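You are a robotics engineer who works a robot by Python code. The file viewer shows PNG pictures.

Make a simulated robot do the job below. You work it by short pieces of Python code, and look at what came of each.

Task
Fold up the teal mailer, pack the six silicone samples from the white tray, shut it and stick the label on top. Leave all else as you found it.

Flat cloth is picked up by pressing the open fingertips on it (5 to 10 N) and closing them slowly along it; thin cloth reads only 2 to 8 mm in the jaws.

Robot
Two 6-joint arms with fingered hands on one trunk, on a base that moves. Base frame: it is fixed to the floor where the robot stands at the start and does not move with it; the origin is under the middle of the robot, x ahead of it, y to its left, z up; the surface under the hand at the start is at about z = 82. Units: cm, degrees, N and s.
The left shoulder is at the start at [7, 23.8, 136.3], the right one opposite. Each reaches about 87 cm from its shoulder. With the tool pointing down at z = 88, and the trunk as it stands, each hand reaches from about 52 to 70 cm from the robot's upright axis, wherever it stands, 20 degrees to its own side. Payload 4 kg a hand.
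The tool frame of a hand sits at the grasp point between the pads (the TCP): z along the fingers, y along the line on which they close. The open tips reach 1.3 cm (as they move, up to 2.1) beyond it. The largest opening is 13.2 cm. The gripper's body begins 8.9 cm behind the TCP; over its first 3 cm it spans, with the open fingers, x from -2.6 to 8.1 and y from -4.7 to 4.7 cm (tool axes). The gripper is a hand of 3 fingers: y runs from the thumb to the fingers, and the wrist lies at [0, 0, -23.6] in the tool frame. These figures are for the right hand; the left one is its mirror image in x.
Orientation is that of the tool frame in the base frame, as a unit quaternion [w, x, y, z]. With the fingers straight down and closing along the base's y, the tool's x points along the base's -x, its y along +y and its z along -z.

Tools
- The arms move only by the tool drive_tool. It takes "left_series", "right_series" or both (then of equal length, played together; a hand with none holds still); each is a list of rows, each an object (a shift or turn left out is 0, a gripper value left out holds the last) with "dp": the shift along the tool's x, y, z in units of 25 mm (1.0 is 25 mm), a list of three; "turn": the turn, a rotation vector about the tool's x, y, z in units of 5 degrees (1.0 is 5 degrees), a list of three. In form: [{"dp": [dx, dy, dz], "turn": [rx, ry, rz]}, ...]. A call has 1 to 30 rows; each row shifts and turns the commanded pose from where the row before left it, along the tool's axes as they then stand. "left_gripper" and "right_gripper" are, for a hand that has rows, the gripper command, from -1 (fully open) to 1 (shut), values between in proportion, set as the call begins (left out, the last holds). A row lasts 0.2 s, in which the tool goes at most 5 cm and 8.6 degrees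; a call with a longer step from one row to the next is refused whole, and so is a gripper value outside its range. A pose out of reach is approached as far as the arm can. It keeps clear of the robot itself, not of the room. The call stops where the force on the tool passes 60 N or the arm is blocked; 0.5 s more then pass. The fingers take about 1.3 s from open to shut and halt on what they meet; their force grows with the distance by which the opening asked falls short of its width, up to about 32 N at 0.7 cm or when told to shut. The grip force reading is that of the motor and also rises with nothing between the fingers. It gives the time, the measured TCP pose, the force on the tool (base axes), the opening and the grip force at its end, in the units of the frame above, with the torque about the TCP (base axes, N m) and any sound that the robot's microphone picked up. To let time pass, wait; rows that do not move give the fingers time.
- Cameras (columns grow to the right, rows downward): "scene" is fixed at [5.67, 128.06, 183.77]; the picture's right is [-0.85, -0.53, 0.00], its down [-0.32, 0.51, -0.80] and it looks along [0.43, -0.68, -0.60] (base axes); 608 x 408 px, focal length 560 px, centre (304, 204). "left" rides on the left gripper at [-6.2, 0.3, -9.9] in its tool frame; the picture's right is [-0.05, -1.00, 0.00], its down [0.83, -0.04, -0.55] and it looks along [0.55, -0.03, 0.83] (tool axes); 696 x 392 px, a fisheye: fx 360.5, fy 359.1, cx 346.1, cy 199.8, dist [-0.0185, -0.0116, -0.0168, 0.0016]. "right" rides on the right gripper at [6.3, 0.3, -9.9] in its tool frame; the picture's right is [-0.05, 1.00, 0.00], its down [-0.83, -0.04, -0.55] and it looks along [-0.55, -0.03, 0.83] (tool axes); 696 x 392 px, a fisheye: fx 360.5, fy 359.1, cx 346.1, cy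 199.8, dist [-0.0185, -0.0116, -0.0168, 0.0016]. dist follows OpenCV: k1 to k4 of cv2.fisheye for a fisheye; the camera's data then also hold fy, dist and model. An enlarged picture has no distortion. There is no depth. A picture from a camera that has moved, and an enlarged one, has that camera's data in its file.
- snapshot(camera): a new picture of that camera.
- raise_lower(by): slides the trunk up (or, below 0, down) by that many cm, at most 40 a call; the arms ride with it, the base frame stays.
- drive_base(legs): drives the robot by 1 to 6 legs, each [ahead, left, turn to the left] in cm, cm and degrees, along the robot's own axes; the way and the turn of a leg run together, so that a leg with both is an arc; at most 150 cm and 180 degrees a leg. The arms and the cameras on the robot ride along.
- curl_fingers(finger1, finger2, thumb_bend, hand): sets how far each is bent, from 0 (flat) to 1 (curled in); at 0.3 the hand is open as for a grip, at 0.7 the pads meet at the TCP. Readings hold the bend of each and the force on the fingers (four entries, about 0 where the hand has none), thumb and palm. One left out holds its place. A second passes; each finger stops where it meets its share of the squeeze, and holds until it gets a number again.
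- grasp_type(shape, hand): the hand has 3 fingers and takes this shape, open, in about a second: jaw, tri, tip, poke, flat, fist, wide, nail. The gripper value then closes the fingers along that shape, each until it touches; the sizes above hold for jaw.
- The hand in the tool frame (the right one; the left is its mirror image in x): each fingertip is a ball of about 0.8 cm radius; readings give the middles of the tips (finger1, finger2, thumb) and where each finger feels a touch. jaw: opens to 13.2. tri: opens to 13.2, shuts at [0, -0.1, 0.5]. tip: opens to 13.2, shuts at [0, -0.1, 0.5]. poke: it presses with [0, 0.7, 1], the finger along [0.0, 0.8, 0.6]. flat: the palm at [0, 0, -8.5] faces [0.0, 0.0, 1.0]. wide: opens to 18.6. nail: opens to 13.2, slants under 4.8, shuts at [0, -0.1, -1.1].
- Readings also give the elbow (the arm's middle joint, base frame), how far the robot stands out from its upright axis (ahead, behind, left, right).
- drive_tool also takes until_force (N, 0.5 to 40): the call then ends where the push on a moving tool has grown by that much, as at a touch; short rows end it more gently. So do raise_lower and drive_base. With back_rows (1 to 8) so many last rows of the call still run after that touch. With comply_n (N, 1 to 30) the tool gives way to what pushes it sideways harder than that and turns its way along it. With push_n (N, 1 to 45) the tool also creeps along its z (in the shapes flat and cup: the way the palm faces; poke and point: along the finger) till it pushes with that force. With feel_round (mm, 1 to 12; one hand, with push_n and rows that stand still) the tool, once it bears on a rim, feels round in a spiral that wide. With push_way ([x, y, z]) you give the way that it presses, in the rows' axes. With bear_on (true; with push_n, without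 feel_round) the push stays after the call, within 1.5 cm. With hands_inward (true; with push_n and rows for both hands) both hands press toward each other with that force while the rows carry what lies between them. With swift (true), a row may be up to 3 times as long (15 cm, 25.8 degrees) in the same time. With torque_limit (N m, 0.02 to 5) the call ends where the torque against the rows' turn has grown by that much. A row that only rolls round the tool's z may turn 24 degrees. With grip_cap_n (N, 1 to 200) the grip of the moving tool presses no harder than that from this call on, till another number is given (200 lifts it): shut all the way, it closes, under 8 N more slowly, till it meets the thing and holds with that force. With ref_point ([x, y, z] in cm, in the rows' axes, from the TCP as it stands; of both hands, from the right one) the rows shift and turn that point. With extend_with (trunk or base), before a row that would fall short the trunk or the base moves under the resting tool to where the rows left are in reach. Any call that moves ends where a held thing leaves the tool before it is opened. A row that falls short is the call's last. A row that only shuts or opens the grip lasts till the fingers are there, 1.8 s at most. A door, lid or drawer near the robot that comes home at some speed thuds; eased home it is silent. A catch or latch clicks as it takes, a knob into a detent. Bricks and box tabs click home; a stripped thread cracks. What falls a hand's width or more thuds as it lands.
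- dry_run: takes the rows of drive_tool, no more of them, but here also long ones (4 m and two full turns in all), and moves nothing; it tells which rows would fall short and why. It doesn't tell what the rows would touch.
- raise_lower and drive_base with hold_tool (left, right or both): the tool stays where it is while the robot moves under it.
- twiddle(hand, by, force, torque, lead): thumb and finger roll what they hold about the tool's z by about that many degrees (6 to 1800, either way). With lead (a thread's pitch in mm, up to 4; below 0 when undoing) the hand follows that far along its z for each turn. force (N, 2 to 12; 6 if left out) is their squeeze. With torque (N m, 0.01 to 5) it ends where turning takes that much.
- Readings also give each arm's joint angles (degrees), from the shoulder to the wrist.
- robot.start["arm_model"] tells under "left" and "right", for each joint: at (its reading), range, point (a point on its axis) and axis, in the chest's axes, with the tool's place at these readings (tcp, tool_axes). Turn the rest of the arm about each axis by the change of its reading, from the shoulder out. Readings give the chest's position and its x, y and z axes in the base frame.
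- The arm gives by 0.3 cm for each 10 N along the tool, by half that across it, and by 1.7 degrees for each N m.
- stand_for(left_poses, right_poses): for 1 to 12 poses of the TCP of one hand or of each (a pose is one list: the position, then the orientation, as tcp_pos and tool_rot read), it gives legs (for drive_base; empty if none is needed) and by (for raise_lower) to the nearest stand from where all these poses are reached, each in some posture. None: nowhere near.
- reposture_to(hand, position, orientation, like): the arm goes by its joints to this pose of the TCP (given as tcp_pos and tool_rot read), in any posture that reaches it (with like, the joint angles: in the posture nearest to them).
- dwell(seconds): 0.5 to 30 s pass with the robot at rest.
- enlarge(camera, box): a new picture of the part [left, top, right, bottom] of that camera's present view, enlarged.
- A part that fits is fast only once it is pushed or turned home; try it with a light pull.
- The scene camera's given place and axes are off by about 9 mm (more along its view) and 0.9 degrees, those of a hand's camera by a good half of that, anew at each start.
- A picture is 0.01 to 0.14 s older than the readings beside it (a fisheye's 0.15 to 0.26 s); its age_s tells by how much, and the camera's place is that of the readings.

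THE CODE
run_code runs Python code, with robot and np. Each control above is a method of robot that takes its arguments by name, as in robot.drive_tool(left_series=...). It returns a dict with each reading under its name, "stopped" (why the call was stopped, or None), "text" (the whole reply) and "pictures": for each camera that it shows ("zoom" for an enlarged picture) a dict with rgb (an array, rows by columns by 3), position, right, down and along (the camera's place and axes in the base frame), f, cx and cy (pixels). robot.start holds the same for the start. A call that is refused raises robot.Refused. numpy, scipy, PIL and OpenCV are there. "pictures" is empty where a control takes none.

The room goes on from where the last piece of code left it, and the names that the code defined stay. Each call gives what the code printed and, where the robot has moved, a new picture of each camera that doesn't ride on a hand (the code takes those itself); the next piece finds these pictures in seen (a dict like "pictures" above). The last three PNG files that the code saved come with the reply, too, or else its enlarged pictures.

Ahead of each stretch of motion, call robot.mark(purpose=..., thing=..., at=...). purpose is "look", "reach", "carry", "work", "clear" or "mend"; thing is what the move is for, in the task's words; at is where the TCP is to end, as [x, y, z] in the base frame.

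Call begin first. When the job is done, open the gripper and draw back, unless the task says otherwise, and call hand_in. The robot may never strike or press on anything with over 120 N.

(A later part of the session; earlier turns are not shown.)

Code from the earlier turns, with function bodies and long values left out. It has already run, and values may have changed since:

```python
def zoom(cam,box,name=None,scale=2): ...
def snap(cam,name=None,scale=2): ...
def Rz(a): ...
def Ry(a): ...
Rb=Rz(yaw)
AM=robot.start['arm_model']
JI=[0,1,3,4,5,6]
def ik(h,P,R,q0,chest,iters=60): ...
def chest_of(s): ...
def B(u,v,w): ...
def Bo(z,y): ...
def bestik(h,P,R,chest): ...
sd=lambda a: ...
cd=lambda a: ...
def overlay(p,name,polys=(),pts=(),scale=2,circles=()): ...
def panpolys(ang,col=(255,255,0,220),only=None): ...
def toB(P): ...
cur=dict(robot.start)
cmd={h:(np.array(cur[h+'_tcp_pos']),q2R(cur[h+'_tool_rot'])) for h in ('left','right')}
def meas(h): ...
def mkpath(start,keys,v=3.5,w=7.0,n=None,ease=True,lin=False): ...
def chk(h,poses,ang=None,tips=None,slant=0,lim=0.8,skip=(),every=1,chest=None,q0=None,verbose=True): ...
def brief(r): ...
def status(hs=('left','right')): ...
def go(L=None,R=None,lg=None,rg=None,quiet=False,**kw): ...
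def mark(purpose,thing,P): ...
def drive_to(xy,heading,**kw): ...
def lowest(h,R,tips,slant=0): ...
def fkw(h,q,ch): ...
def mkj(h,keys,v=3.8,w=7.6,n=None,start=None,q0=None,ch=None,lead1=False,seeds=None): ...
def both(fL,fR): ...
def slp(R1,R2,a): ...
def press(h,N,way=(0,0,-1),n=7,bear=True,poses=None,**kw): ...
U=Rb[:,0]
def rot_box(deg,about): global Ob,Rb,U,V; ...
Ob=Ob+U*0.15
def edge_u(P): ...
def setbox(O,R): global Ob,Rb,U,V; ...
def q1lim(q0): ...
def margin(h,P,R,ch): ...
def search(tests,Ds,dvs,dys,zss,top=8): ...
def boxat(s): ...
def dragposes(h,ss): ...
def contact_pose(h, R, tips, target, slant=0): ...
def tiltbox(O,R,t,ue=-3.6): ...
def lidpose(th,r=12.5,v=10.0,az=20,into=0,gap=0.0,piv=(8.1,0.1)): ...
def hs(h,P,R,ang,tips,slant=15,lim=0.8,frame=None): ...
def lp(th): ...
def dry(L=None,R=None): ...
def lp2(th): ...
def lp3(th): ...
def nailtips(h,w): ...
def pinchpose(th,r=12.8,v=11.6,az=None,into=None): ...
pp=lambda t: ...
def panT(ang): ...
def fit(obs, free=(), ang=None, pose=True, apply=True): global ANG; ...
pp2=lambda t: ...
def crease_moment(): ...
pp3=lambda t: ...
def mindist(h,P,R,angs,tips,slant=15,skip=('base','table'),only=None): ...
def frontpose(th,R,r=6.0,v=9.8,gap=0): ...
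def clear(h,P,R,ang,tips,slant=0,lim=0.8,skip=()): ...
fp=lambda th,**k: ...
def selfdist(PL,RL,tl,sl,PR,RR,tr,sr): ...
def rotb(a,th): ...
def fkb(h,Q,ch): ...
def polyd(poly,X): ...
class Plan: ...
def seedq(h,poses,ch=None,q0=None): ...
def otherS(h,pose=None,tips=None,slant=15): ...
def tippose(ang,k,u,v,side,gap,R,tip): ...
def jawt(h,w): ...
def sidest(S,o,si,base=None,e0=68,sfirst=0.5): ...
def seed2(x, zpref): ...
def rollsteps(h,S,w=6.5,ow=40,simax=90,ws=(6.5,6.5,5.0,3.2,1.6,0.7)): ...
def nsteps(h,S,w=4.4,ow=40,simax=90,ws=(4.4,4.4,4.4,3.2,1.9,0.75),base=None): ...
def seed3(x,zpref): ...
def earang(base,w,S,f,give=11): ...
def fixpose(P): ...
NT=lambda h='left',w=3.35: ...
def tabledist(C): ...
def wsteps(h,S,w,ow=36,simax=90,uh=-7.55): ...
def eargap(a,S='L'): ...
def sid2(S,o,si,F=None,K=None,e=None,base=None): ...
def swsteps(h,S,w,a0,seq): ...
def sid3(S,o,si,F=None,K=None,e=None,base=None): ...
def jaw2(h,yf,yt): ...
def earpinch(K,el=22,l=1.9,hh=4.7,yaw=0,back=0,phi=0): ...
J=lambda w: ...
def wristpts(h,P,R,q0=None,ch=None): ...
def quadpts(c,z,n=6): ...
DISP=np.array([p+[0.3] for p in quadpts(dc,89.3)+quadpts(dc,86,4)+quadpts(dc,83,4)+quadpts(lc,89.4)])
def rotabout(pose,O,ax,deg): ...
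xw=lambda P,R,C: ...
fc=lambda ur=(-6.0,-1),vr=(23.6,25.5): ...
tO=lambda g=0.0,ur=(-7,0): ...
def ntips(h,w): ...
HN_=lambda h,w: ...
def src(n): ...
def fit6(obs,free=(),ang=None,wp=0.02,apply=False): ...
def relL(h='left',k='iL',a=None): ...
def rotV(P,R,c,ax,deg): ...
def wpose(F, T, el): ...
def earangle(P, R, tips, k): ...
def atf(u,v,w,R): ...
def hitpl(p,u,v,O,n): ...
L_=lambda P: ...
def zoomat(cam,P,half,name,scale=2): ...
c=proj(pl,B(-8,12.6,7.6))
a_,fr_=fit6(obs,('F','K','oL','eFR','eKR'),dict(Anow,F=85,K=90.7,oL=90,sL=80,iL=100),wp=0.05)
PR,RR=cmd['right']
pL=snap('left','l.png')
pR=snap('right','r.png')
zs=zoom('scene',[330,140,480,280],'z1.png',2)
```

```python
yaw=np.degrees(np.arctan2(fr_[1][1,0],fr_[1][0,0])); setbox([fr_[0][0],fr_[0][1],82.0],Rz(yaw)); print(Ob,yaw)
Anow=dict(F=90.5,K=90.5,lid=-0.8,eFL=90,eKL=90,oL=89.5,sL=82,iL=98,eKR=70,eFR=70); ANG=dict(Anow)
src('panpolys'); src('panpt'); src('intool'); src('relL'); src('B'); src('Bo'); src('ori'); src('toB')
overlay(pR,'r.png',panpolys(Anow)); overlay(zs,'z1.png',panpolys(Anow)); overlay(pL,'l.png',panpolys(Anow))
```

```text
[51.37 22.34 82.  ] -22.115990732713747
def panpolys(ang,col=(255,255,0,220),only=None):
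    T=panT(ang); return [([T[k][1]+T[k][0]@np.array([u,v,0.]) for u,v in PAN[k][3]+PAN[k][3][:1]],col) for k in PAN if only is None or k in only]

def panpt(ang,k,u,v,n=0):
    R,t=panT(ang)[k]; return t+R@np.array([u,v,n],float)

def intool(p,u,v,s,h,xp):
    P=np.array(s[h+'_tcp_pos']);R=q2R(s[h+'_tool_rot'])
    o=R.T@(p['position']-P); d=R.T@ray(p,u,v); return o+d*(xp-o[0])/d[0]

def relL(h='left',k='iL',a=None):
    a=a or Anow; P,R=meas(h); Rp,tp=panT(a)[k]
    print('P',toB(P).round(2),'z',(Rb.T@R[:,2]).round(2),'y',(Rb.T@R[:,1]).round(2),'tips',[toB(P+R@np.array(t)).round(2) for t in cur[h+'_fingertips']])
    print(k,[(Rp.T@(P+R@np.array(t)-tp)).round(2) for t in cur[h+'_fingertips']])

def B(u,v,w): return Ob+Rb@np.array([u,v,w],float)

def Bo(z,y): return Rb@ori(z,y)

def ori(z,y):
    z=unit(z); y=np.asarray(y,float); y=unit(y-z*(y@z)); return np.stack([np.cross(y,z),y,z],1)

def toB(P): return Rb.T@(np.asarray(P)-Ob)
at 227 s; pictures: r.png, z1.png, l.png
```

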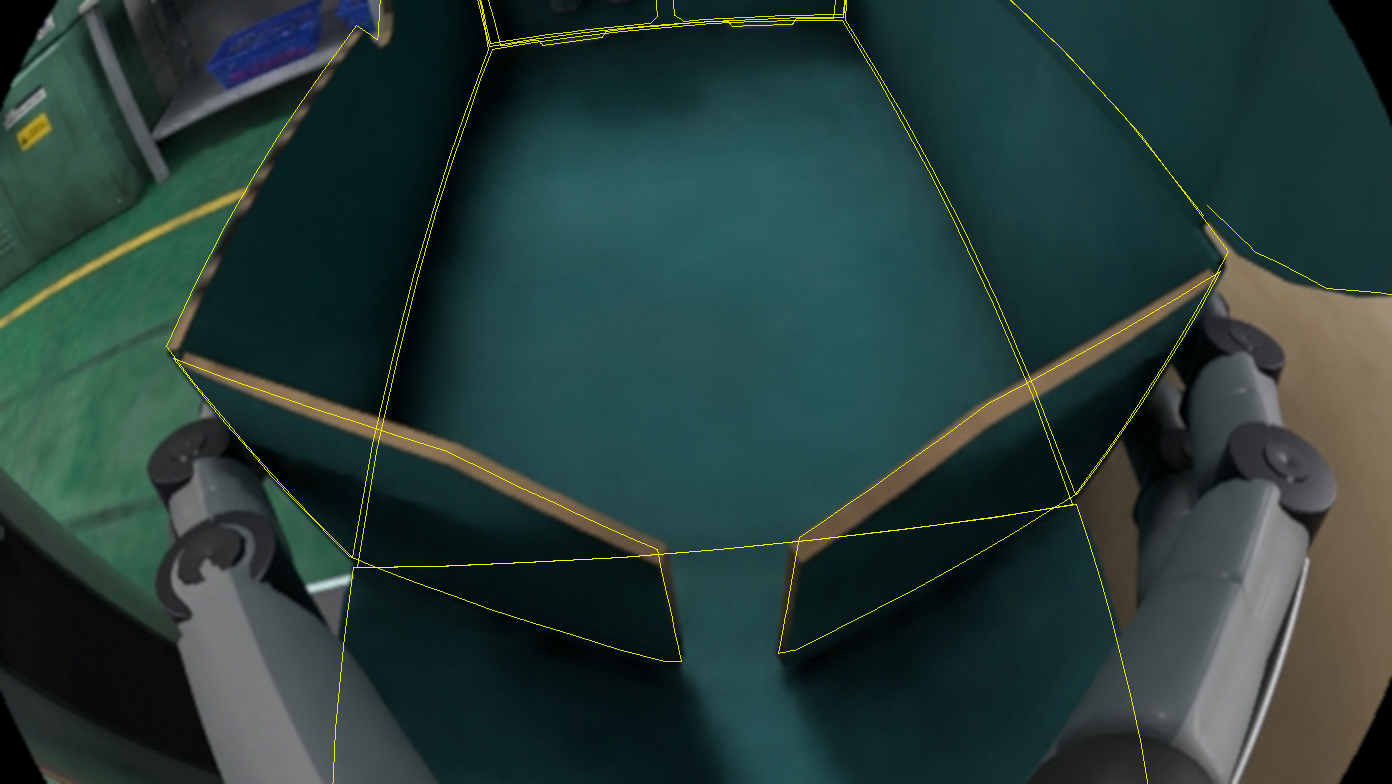

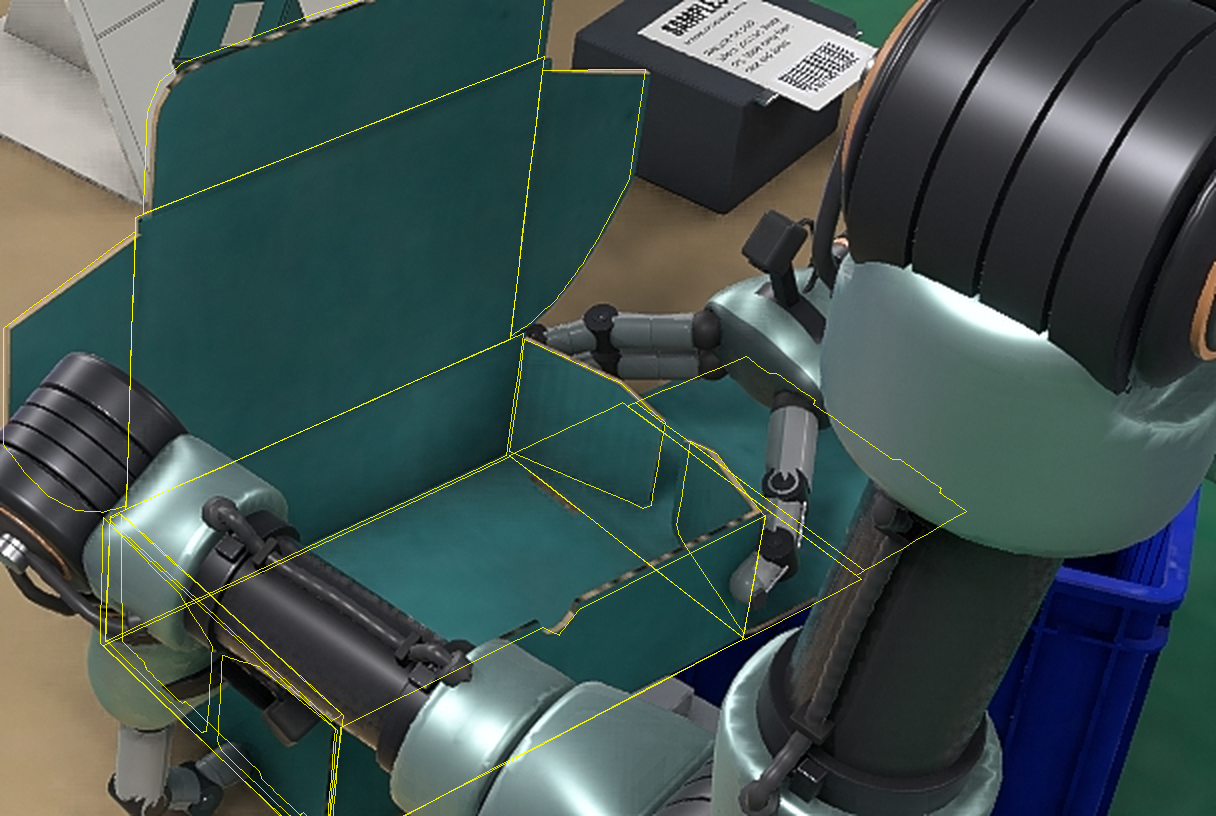

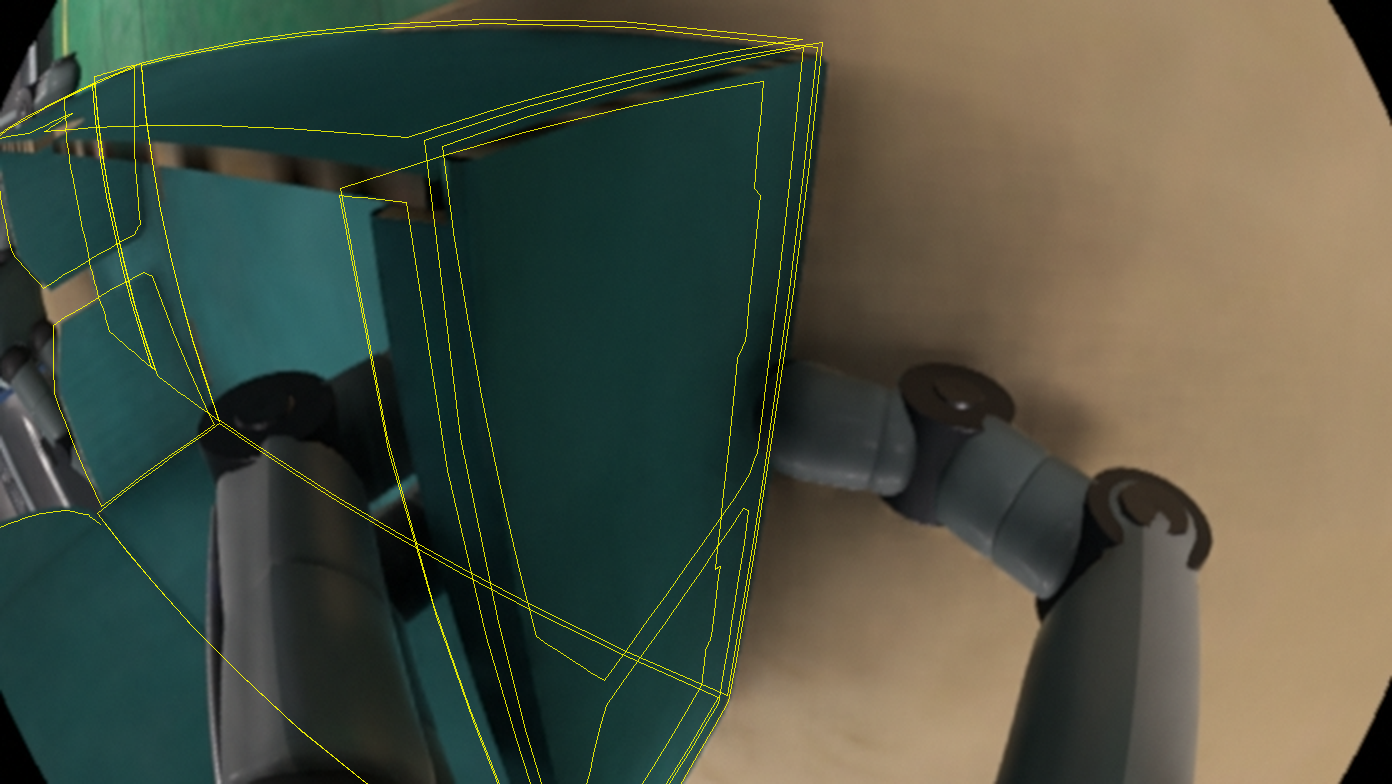

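```python
g=dict(globals())
for k,v in g.items():
    if type(v).__name__=='Plan':
        try: print(k,v.h,len(v.steps) if hasattr(v,'steps') else None,[s.get('lab') for s in v.steps])
        except Exception as e: print(k,e,list(vars(v).keys()))
```

```text
pe 'Plan' object has no attribute 'steps' ['h', 'st', 'ch', 'N', 'other', 'extra', 'wrot', 'wslip', 'wpos', 'wacc', 'wj', 'S', 'rad', 'TR', 'Tt', 'M', 'rng', 'Q', 'cost', 'viol', 'uv', 'poses']
pk 'Plan' object has no attribute 'steps' ['h', 'st', 'ch', 'N', 'other', 'extra', 'wrot', 'wslip', 'wpos', 'wacc', 'wj', 'S', 'rad', 'TR', 'Tt', 'M', 'rng', 'Q', 'cost', 'viol', 'uv', 'poses']
pt 'Plan' object has no attribute 'steps' ['h', 'st', 'ch', 'N', 'other', 'extra', 'wrot', 'wslip', 'wpos', 'wacc', 'wj', 'S', 'rad', 'TR', 'Tt', 'M', 'rng', 'Q', 'cost', 'viol', 'uv', 'poses']
pc 'Plan' object has no attribute 'steps' ['h', 'st', 'ch', 'N', 'other', 'extra', 'wrot', 'wslip', 'wpos', 'wacc', 'wj', 'S', 'rad', 'TR', 'Tt', 'M', 'rng', 'Q', 'cost', 'viol', 'uv', 'poses']
pj 'Plan' object has no attribute 'steps' ['h', 'st', 'ch', 'N', 'other', 'extra', 'wrot', 'wslip', 'wpos', 'wacc', 'wj', 'S', 'rad', 'TR', 'Tt', 'M', 'rng', 'Q', 'cost', 'viol', 'uv', 'poses']
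pr_ 'Plan' object has no attribute 'steps' ['h', 'st', 'ch', 'N', 'other', 'extra', 'wrot', 'wslip', 'wpos', 'wacc', 'wj', 'S', 'rad', 'TR', 'Tt', 'M', 'rng', 'Q', 'cost', 'viol', 'uv', 'poses']
pj2 'Plan' object has no attribute 'steps' ['h', 'st', 'ch', 'N', 'other', 'extra', 'wrot', 'wslip', 'wpos', 'wacc', 'wj', 'S', 'rad', 'TR', 'Tt', 'M', 'rng', 'Q', 'cost', 'viol', 'uv', 'poses']
pj3 'Plan' object has no attribute 'steps' ['h', 'st', 'ch', 'N', 'other', 'extra', 'wrot', 'wslip', 'wpos', 'wacc', 'wj', 'S', 'rad', 'TR', 'Tt', 'M', 'rng', 'Q', 'cost', 'viol', 'uv', 'poses']
pj4 'Plan' object has no attribute 'steps' ['h', 'st', 'ch', 'N', 'other', 'extra', 'wrot', 'wslip', 'wpos', 'wacc', 'wj', 'S', 'rad', 'TR', 'Tt', 'M', 'rng', 'Q', 'cost', 'viol', 'uv', 'poses']
pj5 'Plan' object has no attribute 'steps' ['h', 'st', 'ch', 'N', 'other', 'extra', 'wrot', 'wslip', 'wpos', 'wacc', 'wj', 'S', 'rad', 'TR', 'Tt', 'M', 'rng', 'Q', 'cost', 'viol', 'uv', 'poses']
at 227 s; pictures: none, as the robot has not moved
```

```python
g=dict(globals())
for k,v in g.items():
    if type(v).__name__=='Plan':
        print(k,v.h,'cost %.1f viol %.1f'%(v.cost,v.viol),'chest',np.round(v.ch[0],1),[s.get('lab') for s in v.st][:40])
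```

```text
pe left cost 1.6 viol 0.0 chest [ 10.7  29.9 136.1] ['now', 'free', 'pre', 8, 25, 45, 65, 85, 103, 120, 133, 143]
pk left cost 1.2 viol 1.0 chest [ 10.7  29.6 136.3] ['now', 'u-6.0', 'u-5.4', 'u-4.7', 'u-4.0', 'u-3.4']
pt left cost 2.9 viol 0.0 chest [ 10.5  29.9 136.1] ['now', 'rel', 'rel', 'free', 'free', 'free', 'open', 'open', 'open', 'open', 'open', 'open', 'prehook']
pc left cost 3.7 viol 3.4 chest [ 10.6  29.6 136.1] ['now', '88/128 w4.5', '89/142 w4.5', '90/160 w2.6', '90/177 w1.1']
pj left cost 4.3 viol 0.0 chest [ 10.4  30.  136.2] ['now', '96/62', '85/58', 'swing', 'swing', 'swing', 'swing', 'swing', 'preF', 'F72', 'F80', 'F88', '83/69', '87/82', '89/96', '89/110', '89/124']
pr_ right cost 1.9 viol 0.0 chest [ 10.5  29.9 136.2] ['up', 'free', 'free', 'free', 'free', 'free', 'free', 'free', 'pre']
pj2 left cost 1.6 viol 0.0 chest [ 10.6  29.6 136.1] ['now', 'shift', 'shift', 'F72', 'F80', 'F87', '84/68', '88/81', '89/95', '89/109', '89/123']
pj3 left cost 0.3 viol 0.1 chest [ 10.6  29.6 136.1] ['now', '62 F83', '68 F86', '78 F87', '90 F87', '102 F87', '114 F87']
pj4 left cost 10.8 viol 5.7 chest [ 10.6  29.6 136.1] ['now', '96', '107', '118', 'go', 'go', 'go', 'go', 'go', '126', '134', '144', '158']
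pj5 left cost 5.0 viol 2.1 chest [ 10.6  29.6 136.1] ['now', 'go', 'go', 'go', 'go', 'go', '125', '134', '152']
at 227 s; pictures: none, as the robot has not moved
```

```python
ch=chest_of(cur)
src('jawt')
for t in (38,42,46,50):
  for v in (4.5,5.5):
    R_=Bo((0,-sd(t),-cd(t)),(1,0,0)); P_=B(-8.1,v,5.3)
    q,e,m=ik('left',P_,R_,[5,0,0,90,30,-90,-10],ch,150)
    print(t,v,q[JI].round(0),round(e,2),round(m),round(q[1]-q1lim(q[0]),1),clear('left',P_,R_,Anow,jawt('left',0.3) if True else None,0,1.5,skip=('F',)))
```

```text
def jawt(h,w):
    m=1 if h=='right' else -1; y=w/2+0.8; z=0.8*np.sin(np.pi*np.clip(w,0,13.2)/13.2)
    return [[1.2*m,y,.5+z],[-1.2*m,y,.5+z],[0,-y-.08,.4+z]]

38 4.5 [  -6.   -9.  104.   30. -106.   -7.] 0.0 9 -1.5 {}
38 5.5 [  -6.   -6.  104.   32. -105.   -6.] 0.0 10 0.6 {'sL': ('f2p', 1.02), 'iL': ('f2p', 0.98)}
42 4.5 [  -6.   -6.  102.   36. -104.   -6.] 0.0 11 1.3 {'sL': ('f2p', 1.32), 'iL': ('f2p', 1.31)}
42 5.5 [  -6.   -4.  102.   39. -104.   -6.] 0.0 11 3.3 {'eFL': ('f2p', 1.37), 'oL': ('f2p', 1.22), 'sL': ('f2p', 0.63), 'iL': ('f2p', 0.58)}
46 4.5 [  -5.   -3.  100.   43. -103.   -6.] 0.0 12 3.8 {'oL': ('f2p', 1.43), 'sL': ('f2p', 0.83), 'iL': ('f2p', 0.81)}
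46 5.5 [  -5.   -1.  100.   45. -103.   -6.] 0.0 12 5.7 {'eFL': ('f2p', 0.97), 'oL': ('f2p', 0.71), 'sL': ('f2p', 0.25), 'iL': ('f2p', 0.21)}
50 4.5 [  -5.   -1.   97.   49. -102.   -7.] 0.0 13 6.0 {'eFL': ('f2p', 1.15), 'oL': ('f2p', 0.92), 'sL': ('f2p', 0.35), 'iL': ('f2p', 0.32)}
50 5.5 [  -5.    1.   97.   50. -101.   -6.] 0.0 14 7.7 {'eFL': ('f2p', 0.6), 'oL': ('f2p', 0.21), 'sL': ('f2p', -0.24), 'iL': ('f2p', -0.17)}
at 227 s; pictures: none, as the robot has not moved
```

```python
LF=(B(-8.1,4.3,5.3),Bo((0,-sd(44),-cd(44)),(1,0,0)))
oL_=otherS('left',LF,jawt('left',0.3),0)
A1=dict(Anow); A1.update(F=90,K=89,eFR=86,eKR=86)
def stR(o,si,base=None):
    a=dict(A1 if base is None else base); a['oR']=o; a['sR']=si/2; a['iR']=si/2
    for w in 'FK': a['e'+w+'R']=max(a['e'+w+'R'],o)
    return a
def stepsB(seq,h='right'):
    st=[]
    for o,si,w,g in seq:
        late=si>=85
        con=[('f','iR',-1,(-5.6 if late else -6.3,1),(-26.8,-24.0),g),('th','oR',-1,(-6.3,0),(-19.2,-14.6),g)]
        st.append(dict(ang=stR(o,si),**HN_(h,w),con=con,lab='%d/%d'%(o,si),m=0.8,slip=0.25,mg={'table':0.5,'F':1.0},allow=[('th','eFR',-1),('th','eKR',-1)]+([('f','eFR',-1),('f','eKR',-1),('f','oR',-1)] if si>140 else [])))
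    return st
seq=[(0,0,6.42,0.7),(0,0,6.42,0),(12,6,6.42,0),(25,13,6.42,0),(38,20,6.42,0),(51,28,6.42,0),(64,36,6.42,0),(76,44,6.42,0),(86,54,6.42,0),(89,70,6.42,0),(89.5,88,6.42,0),(89.5,106,6.42,0),(89.5,122,6.42,0)]
stB=stepsB(seq)
zp=[(1,0.3,0.1)]*3+[(1,0.4,0)]*3+[(1,0.5,-0.2)]*3+[(0.8,0.5,-0.4),(0.5,0.5,-0.6),(0.2,0.5,-0.8),(0,0.48,-0.88)]
sp=[seed3(x,z) for x,z in zip(stB,zp)]
q0=bestik('right',*sp[0],ch)[0]
Q0=seedq('right',sp,q0=q0); print(Q0.round(0))
pB=Plan('right',stB,other=oL_,extra=DISP).solve(Q0,120); pB.show()
```

```text
[[ -27.  -10.   57.    8.   67.   77.]
 [ -28.  -10.   60.    8.   66.   77.]
 [ -30.   -9.   63.    5.   68.   64.]
 [ -34.   -9.   71.    0.   64.   49.]
 [ -37.   -7.   77.   -6.   60.   37.]
 [ -41.   -7.   86.  -14.   52.   26.]
 [ -44.   -7.   96.  -27.   42.   20.]
 [ -47.  -11.  104.  -43.   32.   18.]
 [ -50.  -19.  109.  -63.   26.   16.]
 [ -50.  -20.  118. -111.   26.   52.]
 [ -43.  -19.  126. -153.   50.   85.]
 [ -28.  -19.  126. -164.   84.   95.]
 [ -17.  -23.  122. -164.  102.   94.]]
0 0/0 P [ -5.6 -22.7  -2.1] z [0.99 0.13 0.1 ] y [ 0.14 -0.98 -0.15] q [-27.  -5.  56.   3.  67.  93.] uv [ -5.2 -26.8  -6.3 -18.7] v0.0 {}
1 0/0 P [ -5.6 -22.7  -1.4] z [0.98 0.13 0.12] y [ 0.14 -0.98 -0.14] q [-28.  -5.  57.   3.  68.  92.] uv [ -5.2 -26.8  -6.3 -18.7] v0.1 {'oR': ('thd', -0.0), 'iR': ('f1tip', -0.0)}
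2 12/6 P [ -5.5 -22.    0.9] z [0.97 0.18 0.15] y [ 0.16 -0.98  0.13] q [-31.  -5.  64.  -0.  66.  79.] uv [ -5.1 -25.9  -6.2 -17.9] v0.0 {'oR': ('thtip', -0.0), 'iR': ('f1tip', 0.0)}
3 25/13 P [ -5.3 -21.    3.1] z [0.95 0.25 0.17] y [ 0.16 -0.9   0.42] q [-34.  -4.  71.  -5.  62.  65.] uv [ -5.  -25.4  -6.  -17.4] v0.0 {'oR': ('thtip', -0.0), 'iR': ('f1tip', 0.0)}
4 38/20 P [ -5.1 -19.7   5. ] z [0.93 0.33 0.16] y [ 0.15 -0.74  0.66] q [-37.  -3.  78. -10.  57.  52.] uv [ -4.9 -25.   -5.7 -17.1] v0.0 {'oR': ('thtip', 0.0), 'iR': ('f1tip', -0.0)}
5 51/28 P [ -4.9 -18.    6.4] z [0.9  0.42 0.12] y [ 0.13 -0.52  0.84] q [-39.  -3.  86. -18.  51.  43.] uv [ -4.9 -24.6  -5.5 -16.7] v0.0 {'oR': ('thtip', 0.0), 'iR': ('f1tip', 0.0)}
6 64/36 P [ -4.6 -16.1   7.2] z [0.86 0.51 0.04] y [ 0.11 -0.26  0.96] q [-41.  -2.  93. -28.  44.  37.] uv [ -4.8 -24.3  -5.2 -16.4] v0.0 {'oR': ('thtip', -0.0), 'iR': ('f1tip', 0.0)}
7 76/44 P [ -4.4 -14.3   7.6] z [ 0.8   0.6  -0.07] y [ 0.09 -0.    1.  ] q [-43.  -1. 100. -45.  36.  39.] uv [ -4.8 -24.1  -4.8 -16.1] v0.0 {'oR': ('thtip', -0.0), 'iR': ('f1tip', -0.0)}
8 86/54 P [ -4.1 -12.6   7.5] z [ 0.73  0.66 -0.2 ] y [0.05 0.24 0.97] q [-43.  -1. 107. -70.  31.  50.] uv [ -4.8 -24.   -4.4 -15.9] v0.0 {'eFR': ('thtip', 0.2), 'oR': ('thtip', -0.0), 'iR': ('f1tip', 0.0)}
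9 89/70 P [ -3.8 -11.7   7.2] z [ 0.64  0.69 -0.33] y [-0.    0.44  0.9 ] q [-41.  -0. 112. -97.  32.  68.] uv [ -4.8 -24.2  -3.9 -15.8] v0.0 {'eFR': ('thtip', 0.2), 'oR': ('thtip', -0.0), 'iR': ('f1tip', -0.0)}
10 89/88 P [ -3.5 -11.    6.6] z [ 0.54  0.69 -0.47] y [-0.07  0.6   0.8 ] q [ -39.   -0.  116. -120.   40.   81.] uv [ -4.8 -24.7  -3.3 -15.6] v0.0 {'eFR': ('thtip', 0.2), 'oR': ('thtip', -0.0), 'iR': ('f1tip', -0.0)}
11 89/106 P [ -3.3 -10.5   5.6] z [ 0.44  0.66 -0.6 ] y [-0.16  0.72  0.68] q [ -34.   -2.  118. -136.   51.   85.] uv [ -4.9 -25.2  -2.7 -15.2] v0.0 {'eFR': ('thtip', 0.2), 'oR': ('thtip', -0.0), 'iR': ('f1tip', -0.0)}
12 89/122 P [ -3.  -10.2   4.5] z [ 0.35  0.61 -0.71] y [-0.26  0.79  0.55] q [ -30.   -5.  119. -147.   62.   82.] uv [ -5.1 -25.9  -2.  -14.6] v0.0 {'eFR': ('thtip', 0.2), 'oR': ('thtip', 0.0), 'iR': ('f1tip', 0.0)}
cost 10.29 viol 0.20 path 20 cm 169 deg
at 227 s; pictures: none, as the robot has not moved
```

```python
print(np.array(AM['right']['range'])[JI])
seq=[(0,0,6.42,0.7),(0,0,6.42,0),(12,6,6.42,0),(25,13,6.42,0),(38,20,6.42,0),(51,28,6.42,0),(64,36,6.42,0),(76,44,6.42,0),(86,54,6.42,0),(89,70,6.42,0),(89.5,88,6.42,0),(89.5,104,6.42,0),(89.5,118,6.42,0),(89.5,135,5.5,0),(89.5,152,3.6,0),(89.5,177,1.1,0)]
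stB=stepsB(seq)
for x in stB[-3:]:
    x['zdir']=((0,0.45,-0.89),6); x['ydir']=((0,0.89,0.45),6); x['slip']=0.1; x['mg']={'table':0.3,'F':1.0}
    x['con']=[('f','iR',-1,(-4,0),(-26.3,-23.6),0),('th','oR',-1,(-4,0),(-19.2,-14.0),0)]
Q=pB.Q.copy(); Q=np.vstack([Q,Q[-1:],Q[-1:],Q[-1:]]); Q[:,3]+=180; Q[:,4]*=-1; Q[:,5]-=180; Q[:,3]=np.minimum(Q[:,3],160)
pB2=Plan('right',stB,other=oL_,extra=DISP).solve(Q,200); pB2.show()
```

```text
[[ -66.  170.]
 [ -23.  147.]
 [   2.  144.]
 [-164.  164.]
 [-115.  115.]
 [-172.  172.]]
0 0/0 P [ -4.5 -22.9  -2.1] z [ 0.85  0.47 -0.23] y [ 0.44 -0.88 -0.15] q [-39.   7.  85. 157. -34. -60.] uv [ -2.5 -26.5  -6.4 -19.3] v1.4 {'oR': ('thDIP', 0.0), 'sR': ('thd', 0.2), 'iR': ('f1DIP', 0.2), 'table': ('f1tip', 0.3)}
1 0/0 P [ -4.5 -23.   -1.5] z [ 0.85  0.5  -0.16] y [ 0.48 -0.87 -0.14] q [-37.   8.  81. 159. -40. -61.] uv [ -2.3 -26.5  -6.5 -19.5] v5.6 {'oR': ('thd', -0.4), 'sR': ('thd', -0.2), 'iR': ('f1DIP', -0.3), 'table': ('f1tip', 0.2)}
2 12/6 P [ -4.2 -22.8   1. ] z [ 0.85  0.51 -0.13] y [ 0.53 -0.84  0.1 ] q [-39.   9.  86. 158. -39. -74.] uv [ -2.1 -26.1  -6.5 -19.3] v2.3 {'oR': ('thd', -0.2), 'sR': ('thd', -0.0), 'iR': ('f1tip', 0.0), 'table': ('f2tip', 0.1)}
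3 25/13 P [ -4.  -21.7   3.4] z [ 0.83  0.55 -0.09] y [ 0.54 -0.76  0.36] q [-41.   9.  90. 156. -39. -87.] uv [ -2.  -25.6  -6.2 -18.8] v0.0 {'oR': ('thtip', -0.0), 'sR': ('thd', 0.5), 'iR': ('f1tip', 0.0)}
4 38/20 P [ -3.7 -20.2   5.4] z [ 0.81  0.59 -0.06] y [ 0.5  -0.63  0.59] q [-41.   9.  94. 152. -40. -98.] uv [ -2.1 -25.3  -5.8 -18.3] v0.0 {'oR': ('thtip', 0.0), 'iR': ('f1tip', -0.0)}
5 51/28 P [ -3.5 -18.2   6.8] z [ 0.77  0.64 -0.06] y [ 0.43 -0.44  0.79] q [ -41.    8.   97.  144.  -39. -107.] uv [ -2.4 -24.9  -5.3 -17.6] v0.0 {'oR': ('thtip', 0.0), 'iR': ('f1tip', -0.0)}
6 64/36 P [ -3.3 -16.1   7.5] z [ 0.72  0.69 -0.1 ] y [ 0.33 -0.21  0.92] q [ -40.    8.  100.  132.  -37. -112.] uv [ -2.7 -24.5  -4.7 -16.9] v0.0 {'oR': ('thtip', -0.0), 'iR': ('f1tip', 0.0)}
7 76/44 P [ -3.  -14.2   7.7] z [ 0.66  0.73 -0.17] y [0.22 0.03 0.98] q [ -39.    7.  104.  116.  -35. -112.] uv [ -3.  -24.2  -4.  -16.3] v0.0 {'oR': ('thtip', -0.0), 'iR': ('f1tip', 0.0)}
8 86/54 P [ -2.8 -12.6   7.5] z [ 0.59  0.76 -0.27] y [0.11 0.26 0.96] q [ -38.    7.  108.   95.  -35. -105.] uv [ -3.3 -24.   -3.3 -15.9] v0.0 {'eFR': ('thtip', 0.1), 'oR': ('thtip', -0.0), 'iR': ('f1tip', 0.0)}
9 89/70 P [ -2.5 -11.6   7.1] z [ 0.5   0.77 -0.39] y [0.02 0.44 0.9 ] q [-35.   7. 112.  75. -40. -96.] uv [ -3.4 -24.1  -2.6 -15.7] v0.0 {'eFR': ('thtip', 0.2), 'oR': ('thtip', -0.0), 'iR': ('f1tip', -0.0)}
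10 89/88 P [ -2.2 -11.    6.5] z [ 0.4   0.74 -0.54] y [-0.04  0.6   0.8 ] q [-31.   6. 116.  57. -51. -88.] uv [ -3.3 -24.5  -2.  -15.5] v0.0 {'eFR': ('thtip', 0.2), 'oR': ('thtip', -0.0), 'iR': ('f1tip', -0.0)}
11 89/104 P [ -1.8 -10.4   5.6] z [ 0.29  0.67 -0.69] y [-0.09  0.73  0.68] q [-26.   2. 117.  41. -65. -84.] uv [ -3.1 -25.2  -1.5 -15.2] v0.0 {'eFR': ('thtip', 0.2), 'oR': ('thtip', -0.0), 'iR': ('f1tip', -0.0)}
12 89/118 P [ -1.5 -10.1   4.5] z [ 0.16  0.57 -0.81] y [-0.12  0.82  0.56] q [-19.  -4. 115.  29. -80. -84.] uv [ -2.8 -26.   -1.  -14.5] v0.1 {'eFR': ('thtip', 0.2), 'oR': ('thtip', 0.0), 'iR': ('f1tip', 0.0)}
13 89/135 P [ -0.3 -10.    2.7] z [ 0.05  0.5  -0.87] y [-0.1   0.87  0.49] q [-11.  -5. 108.  23. -88. -83.] uv [ -1.3 -26.1   0.  -13.8] v1.2 {'eFR': ('thtip', 0.3), 'eKR': ('thtip', 0.3), 'oR': ('thtip', 0.1), 'iR': ('f1tip', 0.1)}
14 89/152 P [ -0.6 -10.5   2. ] z [ 0.    0.47 -0.89] y [-0.05  0.88  0.46] q [-10.  -5. 106.  22. -90. -79.] uv [ -1.  -25.3  -0.5 -14.1] v0.1 {'eFR': ('thtip', 0.2), 'eKR': ('thtip', 0.5), 'oR': ('thtip', 0.0), 'iR': ('f1tip', 0.0), 'table': ('thDIP', 0.3)}
15 89/177 P [ -1.3 -11.6   3.3] z [-0.    0.44 -0.9 ] y [0.   0.9  0.44] q [-11.  -5. 110.  20. -94. -76.] uv [ -1.3 -23.6  -1.3 -16. ] v0.5 {'eFR': ('thtip', 0.1), 'oR': ('thtip', -0.1), 'iR': ('f2tip', -0.1)}
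cost 21.61 viol 11.29 path 26 cm 182 deg
at 227 s; pictures: none, as the robot has not moved
```

```python
seq=[(0,0,6.42,0.7),(0,0,6.42,0),(10,7,6.42,0),(20,15,6.42,0),(30,23,6.42,0),(41,29,6.42,0),(53,33,6.42,0),(65,38,6.42,0),(77,45,6.42,0),(86,55,6.42,0),(89,70,6.42,0),(89.5,88,6.42,0),(89.5,104,6.42,0),(89.5,118,6.42,0),(89.5,135,5.5,0),(89.5,152,3.6,0),(89.5,177,1.1,0)]
stB=stepsB(seq)
for i,x in enumerate(stB[:5]):
    x['con']=x['con'][:1]; x['con'][0]=('f','iR',-1,(-5.2,1),(-26.8,-24.3),x['con'][0][5]); x['allow']=[('th','oR',1.2),('th','sR',1.2)]; x['md']=0.1; x['mg']={'table':0.7,'F':1.2,'oR':1.0}
stB[5]['con'][1]=('th','oR',-1,(-6.6,0),(-19.2,-14.6),0.5)
for x in stB[-3:]:
    x['zdir']=((0,0.45,-0.89),6); x['ydir']=((0,0.89,0.45),6); x['slip']=0.15; x['mg']={'table':0.3,'F':1.0}
    x['con']=[('f','iR',-1,(-4,-1.5),(-26.3,-23.6),0),('th','oR',-1,(-4,-1.5),(-19.2,-14.0),0)]
Q=np.vstack([pB2.Q[:5],pB2.Q[4:]]); Q[:4,3]=140; Q[:4,5]+=20; Q[:4,1]+=6
pB3=Plan('right',stB,other=oL_,extra=DISP).solve(Q,200); pB3.show()
for (P,R),x in zip(pB3.poses,stB): print(x['lab'],[toB(P+R@np.array(t)).round(1) for t in x['tips']])
```

```text
0 0/0 P [ -5.9 -24.   -2.2] z [ 0.69  0.7  -0.18] y [ 0.69 -0.72 -0.12] q [-35.  16.  77. 146. -48. -50.] uv [ -2.9 -26.8] v0.0 {'iR': ('f1d', 0.3)}
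1 0/0 P [ -5.8 -24.2  -2.1] z [ 0.69  0.71 -0.16] y [ 0.72 -0.69  0.  ] q [-34.  16.  76. 147. -51. -57.] uv [ -2.8 -26.9] v1.2 {'iR': ('f1d', -0.3)}
2 10/7 P [ -5.6 -24.3   0.6] z [ 0.68  0.71 -0.16] y [ 0.73 -0.66  0.19] q [-38.  18.  83. 147. -47. -66.] uv [ -2.7 -26.8] v0.1 {'iR': ('f1d', -0.0)}
3 20/15 P [ -5.2 -23.2   2.6] z [ 0.69  0.71 -0.16] y [ 0.7  -0.59  0.4 ] q [-40.  18.  90. 146. -43. -76.] uv [ -2.6 -26. ] v0.0 {'iR': ('f1tip', 0.0)}
4 30/23 P [ -4.6 -21.7   4.3] z [ 0.7   0.7  -0.14] y [ 0.63 -0.51  0.59] q [-41.  16.  93. 144. -40. -88.] uv [ -2.5 -25.4] v0.0 {'iR': ('f1tip', 0.0)}
5 41/29 P [ -3.9 -20.1   6.4] z [ 0.71  0.7  -0.1 ] y [ 0.53 -0.43  0.73] q [-41.  15.  97. 143. -39. -97.] uv [ -2.4 -25.7  -6.1 -19.1] v0.0 {'iR': ('f1tip', -0.0)}
6 53/33 P [ -3.7 -18.1   7.9] z [ 0.69  0.72 -0.09] y [ 0.43 -0.31  0.85] q [ -41.   13.  100.  137.  -39. -104.] uv [ -2.7 -25.8  -5.6 -18.5] v0.0 {'oR': ('thtip', 0.0), 'iR': ('f1tip', -0.0)}
7 65/38 P [ -3.6 -15.9   8.1] z [ 0.64  0.76 -0.12] y [ 0.33 -0.13  0.94] q [ -40.   12.  103.  126.  -38. -107.] uv [ -3.1 -25.1  -5.  -17.4] v0.0 {'oR': ('thtip', 0.0), 'iR': ('f1tip', -0.0)}
8 77/45 P [ -3.4 -13.9   7.9] z [ 0.58  0.79 -0.2 ] y [0.23 0.08 0.97] q [ -38.   11.  106.  110.  -38. -104.] uv [ -3.4 -24.4  -4.4 -16.5] v0.0 {'oR': ('thtip', -0.0), 'iR': ('f1tip', 0.0)}
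9 86/55 P [ -3.2 -12.5   7.4] z [ 0.5   0.81 -0.31] y [0.13 0.28 0.95] q [-36.  10. 109.  91. -40. -98.] uv [ -3.6 -24.   -3.8 -15.9] v0.0 {'eFR': ('thtip', 0.1), 'oR': ('thtip', -0.0), 'iR': ('f1tip', 0.0)}
10 89/70 P [ -3.  -11.6   7.1] z [ 0.42  0.8  -0.44] y [0.05 0.46 0.89] q [-34.   9. 113.  72. -46. -89.] uv [ -3.8 -24.2  -3.2 -15.8] v0.0 {'eFR': ('thtip', 0.2), 'oR': ('thtip', -0.0), 'iR': ('f1tip', -0.0)}
11 89/88 P [ -2.8 -10.9   6.5] z [ 0.32  0.75 -0.58] y [-0.02  0.61  0.79] q [-30.   7. 116.  55. -56. -83.] uv [ -3.8 -24.6  -2.7 -15.5] v0.0 {'eFR': ('thtip', 0.2), 'oR': ('thtip', -0.0), 'iR': ('f1tip', -0.0)}
12 89/104 P [ -2.6 -10.4   5.6] z [ 0.22  0.67 -0.71] y [-0.08  0.74  0.67] q [-24.   2. 117.  41. -70. -82.] uv [ -3.7 -25.2  -2.3 -15.2] v0.0 {'eFR': ('thtip', 0.2), 'oR': ('thtip', -0.0), 'iR': ('f1tip', -0.0)}
13 89/118 P [ -2.3 -10.1   4.5] z [ 0.12  0.57 -0.81] y [-0.12  0.82  0.56] q [-18.  -4. 115.  29. -83. -83.] uv [ -3.6 -25.9  -1.8 -14.5] v0.1 {'eFR': ('thtip', 0.2), 'oR': ('thtip', 0.0), 'iR': ('f1tip', 0.0)}
14 89/135 P [ -1.8 -10.    2.7] z [ 0.02  0.51 -0.86] y [-0.1   0.86  0.5 ] q [-13.  -5. 110.  24. -89. -83.] uv [ -2.8 -26.   -1.5 -13.8] v1.4 {'eFR': ('thtip', 0.2), 'oR': ('thtip', 0.1), 'iR': ('f1tip', 0.1)}
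15 89/152 P [ -1.6 -10.6   2.1] z [-0.02  0.47 -0.88] y [-0.05  0.88  0.47] q [-11.  -5. 107.  23. -91. -80.] uv [ -2.  -25.3  -1.5 -14.1] v0.2 {'eFR': ('thtip', 0.2), 'oR': ('thtip', 0.0), 'iR': ('f1tip', 0.0), 'table': ('thDIP', 0.3)}
16 89/177 P [ -1.5 -11.6   3.3] z [-0.02  0.43 -0.9 ] y [0.01 0.9  0.43] q [-10.  -5. 110.  20. -95. -75.] uv [ -1.5 -23.6  -1.5 -16. ] v0.5 {'eFR': ('thtip', 0.1), 'oR': ('thtip', -0.1), 'iR': ('f1tip', -0.1)}
cost 11.16 viol 3.47 path 27 cm 170 deg
0/0 [array([ -2.9, -26.8,  -1.5]), array([ -3.4, -26.9,  -3.8]), array([ -8.8, -21.1,  -1.7])]
0/0 [array([ -2.8, -26.9,  -0.9]), array([ -3.1, -27.2,  -3.2]), array([ -8.8, -21.4,  -2.1])]
10/7 [array([ -2.7, -26.7,   2.5]), array([ -2.7, -27.3,   0.2]), array([ -8.7, -21.7,  -0.2])]
20/15 [array([ -2.6, -25.1,   5.3]), array([ -2.2, -26. ,   3.2]), array([ -8.1, -20.8,   1. ])]
30/23 [array([ -2.5, -23.1,   7.6]), array([ -1.7, -24.3,   5.7]), array([ -7.2, -19.6,   1.9])]
41/29 [array([ -2.4, -21.2,  10.1]), array([ -1.2, -22.6,   8.5]), array([ -6.1, -18.4,   3.4])]
53/33 [array([ -2.7, -18.6,  11.9]), array([ -1.3, -20.1,  10.6]), array([ -5.6, -16.9,   4.4])]
65/38 [array([ -3.1, -15.7,  12.3]), array([ -1.4, -17.2,  11.5]), array([ -5. , -15.5,   4.3])]
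77/45 [array([ -3.4, -12.9,  11.9]), array([ -1.6, -14.4,  11.6]), array([ -4.4, -14.3,   3.9])]
86/55 [array([ -3.7, -10.7,  11.2]), array([ -1.7, -12. ,  11.3]), array([ -3.8, -13.7,   3.6])]
89/70 [array([-3.9, -9.3, 10.5]), array([ -1.7, -10.2,  10.8]), array([ -3.2, -13.5,   3.5])]
89/88 [array([-4. , -8.2,  9.4]), array([-1.8, -8.7,  9.9]), array([ -2.7, -13.5,   3.3])]
89/104 [array([-4.1, -7.3,  8. ]), array([-1.7, -7.5,  8.5]), array([ -2.3, -13.5,   2.9])]
89/118 [array([-4. , -6.8,  6.5]), array([-1.6, -6.7,  6.9]), array([ -1.8, -13.5,   2.3])]
89/135 [array([-3.4, -7.4,  5. ]), array([-1. , -7.2,  5.2]), array([ -1.5, -13.5,   1.5])]
89/152 [array([-2.9, -8.9,  4.3]), array([-0.5, -8.7,  4.3]), array([ -1.5, -13.5,   1.9])]
89/177 [array([ -2.7, -10.9,   4.9]), array([ -0.3, -10.9,   4.9]), array([ -1.5, -13.4,   3.7])]
at 227 s; pictures: none, as the robot has not moved
```

```python
P0,R0=meas('left'); print(toB(P0)); relL('left','oL')
LF=(B(-8.1,4.3,5.3),Bo((0,-sd(44),-cd(44)),(1,0,0)))
Lpre=(B(-8.1,5.0,10.0),LF[1])
up=[(P0+[0,0,0.4],R0),(P0+[0,0,2.2],R0),(P0+[0,0,5.0],R0),(P0+[0,0,7.8],R0)]
rest=mkj('left',[(B(-5.5,9.5,11.2),slp(R0,LF[1],0.45)),Lpre],start=up[-1],v=3.0,w=7.8) if False else None
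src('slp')
```

```text
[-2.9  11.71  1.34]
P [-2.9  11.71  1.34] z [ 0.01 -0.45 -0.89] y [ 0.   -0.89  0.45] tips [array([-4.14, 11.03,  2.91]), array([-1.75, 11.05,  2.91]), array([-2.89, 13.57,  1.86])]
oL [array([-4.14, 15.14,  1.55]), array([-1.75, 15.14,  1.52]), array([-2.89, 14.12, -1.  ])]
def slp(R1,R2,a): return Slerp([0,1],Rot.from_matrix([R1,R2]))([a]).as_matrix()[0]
at 227 s; pictures: none, as the robot has not moved
```

```python
keysL=[(P0+[0,0,3.0],R0),(P0+[0,0,7.0],R0),(B(-3.6,11.0,10.8),slp(R0,LF[1],0.12)),(B(-6.0,8.0,11.6),slp(R0,LF[1],0.55)),Lpre]
pathL=[(P0+[0,0,0.05],R0)]+mkpath((P0,R0),keysL,v=2.4,w=7.8)
print(len(pathL))
chk('left',pathL,Anow,ntips('left',2.3),72,lim=0.9)
print(dry(L=pathL))
oR_=otherS('right'); print(min(selfdist(P,R,ntips('left',2.3),72,*meas('right'),cur['right_fingertips'],-20)[0] for P,R in pathL))
print(clear('left',*Lpre,Anow,jawt('left',13.2),0,2.0))
for a in np.linspace(0,1,5):
    for w in (13.2,7,3): print(a,w,clear('left',Lpre[0]+(LF[0]-Lpre[0])*a,LF[1],Anow,jawt('left',w),0,1.2))
```

```text
18
l 0 [-2.9 11.7  1.4] q [   3.   -3.   92.   23. -100.  -99.]   {'eFL': ('thtip', 0.82), 'oL': ('thtip', 0.6), 'iL': ('f2tip', 0.45), 'table': ('thDIP', 0.01)}
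l 1 [-2.9 11.7  2.4] q [   3.   -3.   94.   23. -102.  -99.]   {'eFL': ('thtip', 0.82), 'oL': ('thtip', 0.59), 'iL': ('f2tip', 0.45)}
l 2 [-2.9 11.7  4.3] q [   4.   -4.   97.   23. -105.  -97.]   {'eFL': ('thtip', 0.82), 'oL': ('thtip', 0.58), 'iL': ('f2tip', 0.47)}
l 3 [-2.9 11.7  6.7] q [   4.   -4.  101.   24. -109.  -95.]   {'eFL': ('thtip', 0.82), 'oL': ('thtip', 0.56), 'sL': ('f2tip', 0.72), 'iL': ('f2tip', 0.66)}
l 4 [-2.9 11.7  8.8] q [   5.   -4.  103.   24. -112.  -92.]   {}
l 5 [-3.5 11.1 10.6] q [   6.   -4.  106.   26. -115.  -83.] IKFAIL 0.5  {}
l 6 [-4.  10.6 11. ] q [   5.   -4.  106.   27. -115.  -75.] IKFAIL 1.2  {}
l 7 [-4.4 10.  11.3] q [   5.   -5.  106.   29. -115.  -67.] IKFAIL 1.6  {}
l 8 [-4.9  9.5 11.4] q [   5.   -5.  107.   30. -115.  -59.] IKFAIL 1.8  {}
l 9 [-5.3  8.9 11.5] q [   4.   -5.  107.   32. -115.  -51.] IKFAIL 1.8  {}
l 10 [-5.8  8.3 11.6] q [   3.   -5.  107.   33. -115.  -44.] IKFAIL 1.7  {}
l 11 [-6.2  7.8 11.6] q [   2.   -4.  108.   35. -115.  -36.] IKFAIL 1.4  {}
l 12 [-6.6  7.2 11.5] q [   1.   -4.  108.   37. -115.  -29.] IKFAIL 0.9  {}
l 13 [-7.   6.7 11.2] q [  -0.   -4.  108.   38. -115.  -21.] IKFAIL 0.3  {}
l 14 [-7.4  6.1 10.9] q [  -2.   -4.  109.   40. -114.  -14.]   {}
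l 15 [-7.7  5.6 10.5] q [  -3.   -4.  109.   41. -112.   -7.]   {}
l 16 [-8.   5.2 10.2] q [  -4.   -4.  109.   41. -111.   -2.]   {}
l 17 [-8.1  5.  10. ] q [  -5.   -4.  109.   42. -110.   -0.]   {}
left min margin 0.0
left hand would fall short: row 6, 7, 9 (row 6: joint 5 at its end (1 is at the shoulder); short by 0.6 cm and 2.0 degrees; another posture of the arm reaches the last pose; with extend_with the robot looks for a place from which the rows are in reach)
False
16.49
{}
0.0 13.2 {}
0.0 7 {}
0.0 3 {}
0.25 13.2 {}
0.25 7 {}
0.25 3 {}
0.5 13.2 {}
0.5 7 {}
0.5 3 {}
0.75 13.2 {}
0.75 7 {}
0.75 3 {'F': ('f2DIP', 1.19)}
1.0 13.2 {}
1.0 7 {}
1.0 3 {'F': ('thDIP', 1.19)}
at 227 s; pictures: scene
```

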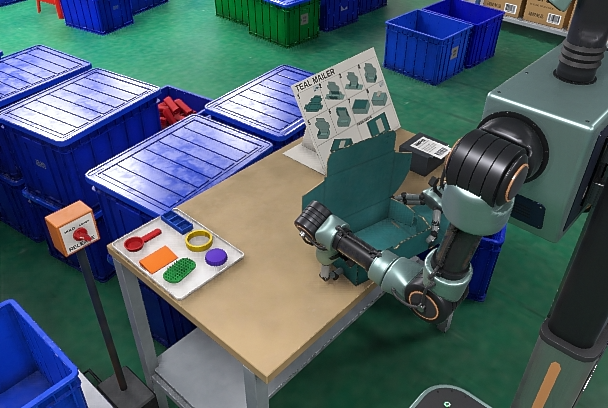

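```python
lean=lambda R,a: Rb@Ry(-a)@Rb.T@R
Lpre=(B(-8.1,5.0,9.8),lean(LF[1],4))
keysL=[(P0+[0,0,3.0],R0),(P0+[0,0,7.0],lean(R0,2)),(B(-3.6,11.0,10.6),lean(slp(R0,LF[1],0.12),7)),(B(-6.0,8.0,11.0),lean(slp(R0,LF[1],0.55),8)),Lpre]
pathL=[(P0+[0,0,0.05],R0)]+mkpath((P0,R0),keysL,v=2.4,w=7.8)
print((Rb.T@keysL[3][1])[:,2])
chk('left',pathL,Anow,ntips('left',2.3),72,lim=0.9,every=2)
ok=dry(L=pathL); print(ok)
if ok:
    mark('reach','teal mailer (front wall)',LF[0])
    go(L=pathL,lg=0.64)
    pR=snap('right','r.png'); pL=snap('left'); overlay(pL,'l.png',panpolys(Anow))
```

```text
[ 0.06 -0.59 -0.81]
l 0 [-2.9 11.7  1.4] q [   3.   -3.   92.   23. -100.  -99.]   {'eFL': ('thtip', 0.82), 'oL': ('thtip', 0.6), 'iL': ('f2tip', 0.45), 'table': ('thDIP', 0.01)}
l 2 [-2.9 11.7  4.3] q [   4.   -4.   97.   23. -105.  -97.]   {'eFL': ('thtip', 0.82), 'oL': ('thtip', 0.58), 'iL': ('f2tip', 0.47)}
l 4 [-2.9 11.7  8.8] q [   3.   -4.  105.   25. -110.  -93.]   {}
l 6 [-4.1 10.4 10.8] q [   1.   -4.  111.   29. -111.  -76.]   {}
l 8 [-5.1  9.2 10.9] q [  -0.   -4.  111.   32. -112.  -61.]   {}
l 10 [-5.9  8.1 11. ] q [  -2.   -3.  112.   35. -111.  -46.]   {}
l 12 [-6.7  7.1 10.9] q [  -3.   -4.  112.   37. -111.  -32.]   {}
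l 14 [-7.4  6.  10.5] q [  -5.   -4.  111.   40. -109.  -17.]   {}
l 16 [-8.   5.2  9.9] q [  -7.   -4.  111.   42. -107.   -5.]   {}
l 17 [-8.1  5.   9.8] q [  -7.   -3.  111.   42. -107.   -3.]   {}
left min margin 3.3
True
t 231.3 stopped: None
left B [-8.12  4.98  9.95] err [-0.02 -0.02  0.15] 0.32 F [-0.63 -0.04 -0.5 ] w 2.31 ff [0.1, 0.0, 0.1, 0.0, 0.1, 0.0] q [  -7.9   -3.8  112.    41.9 -107.1   -2.8]
   | right_touch: [[1.22, 8.13, -1.32], [-1.03, 8.14, -0.47], [0.03, -8.29, -1.56]] | left joints allow a turn about the tool's z of: [160.0, -170.0]
at 231 s; pictures: scene, r.png, l.png
```

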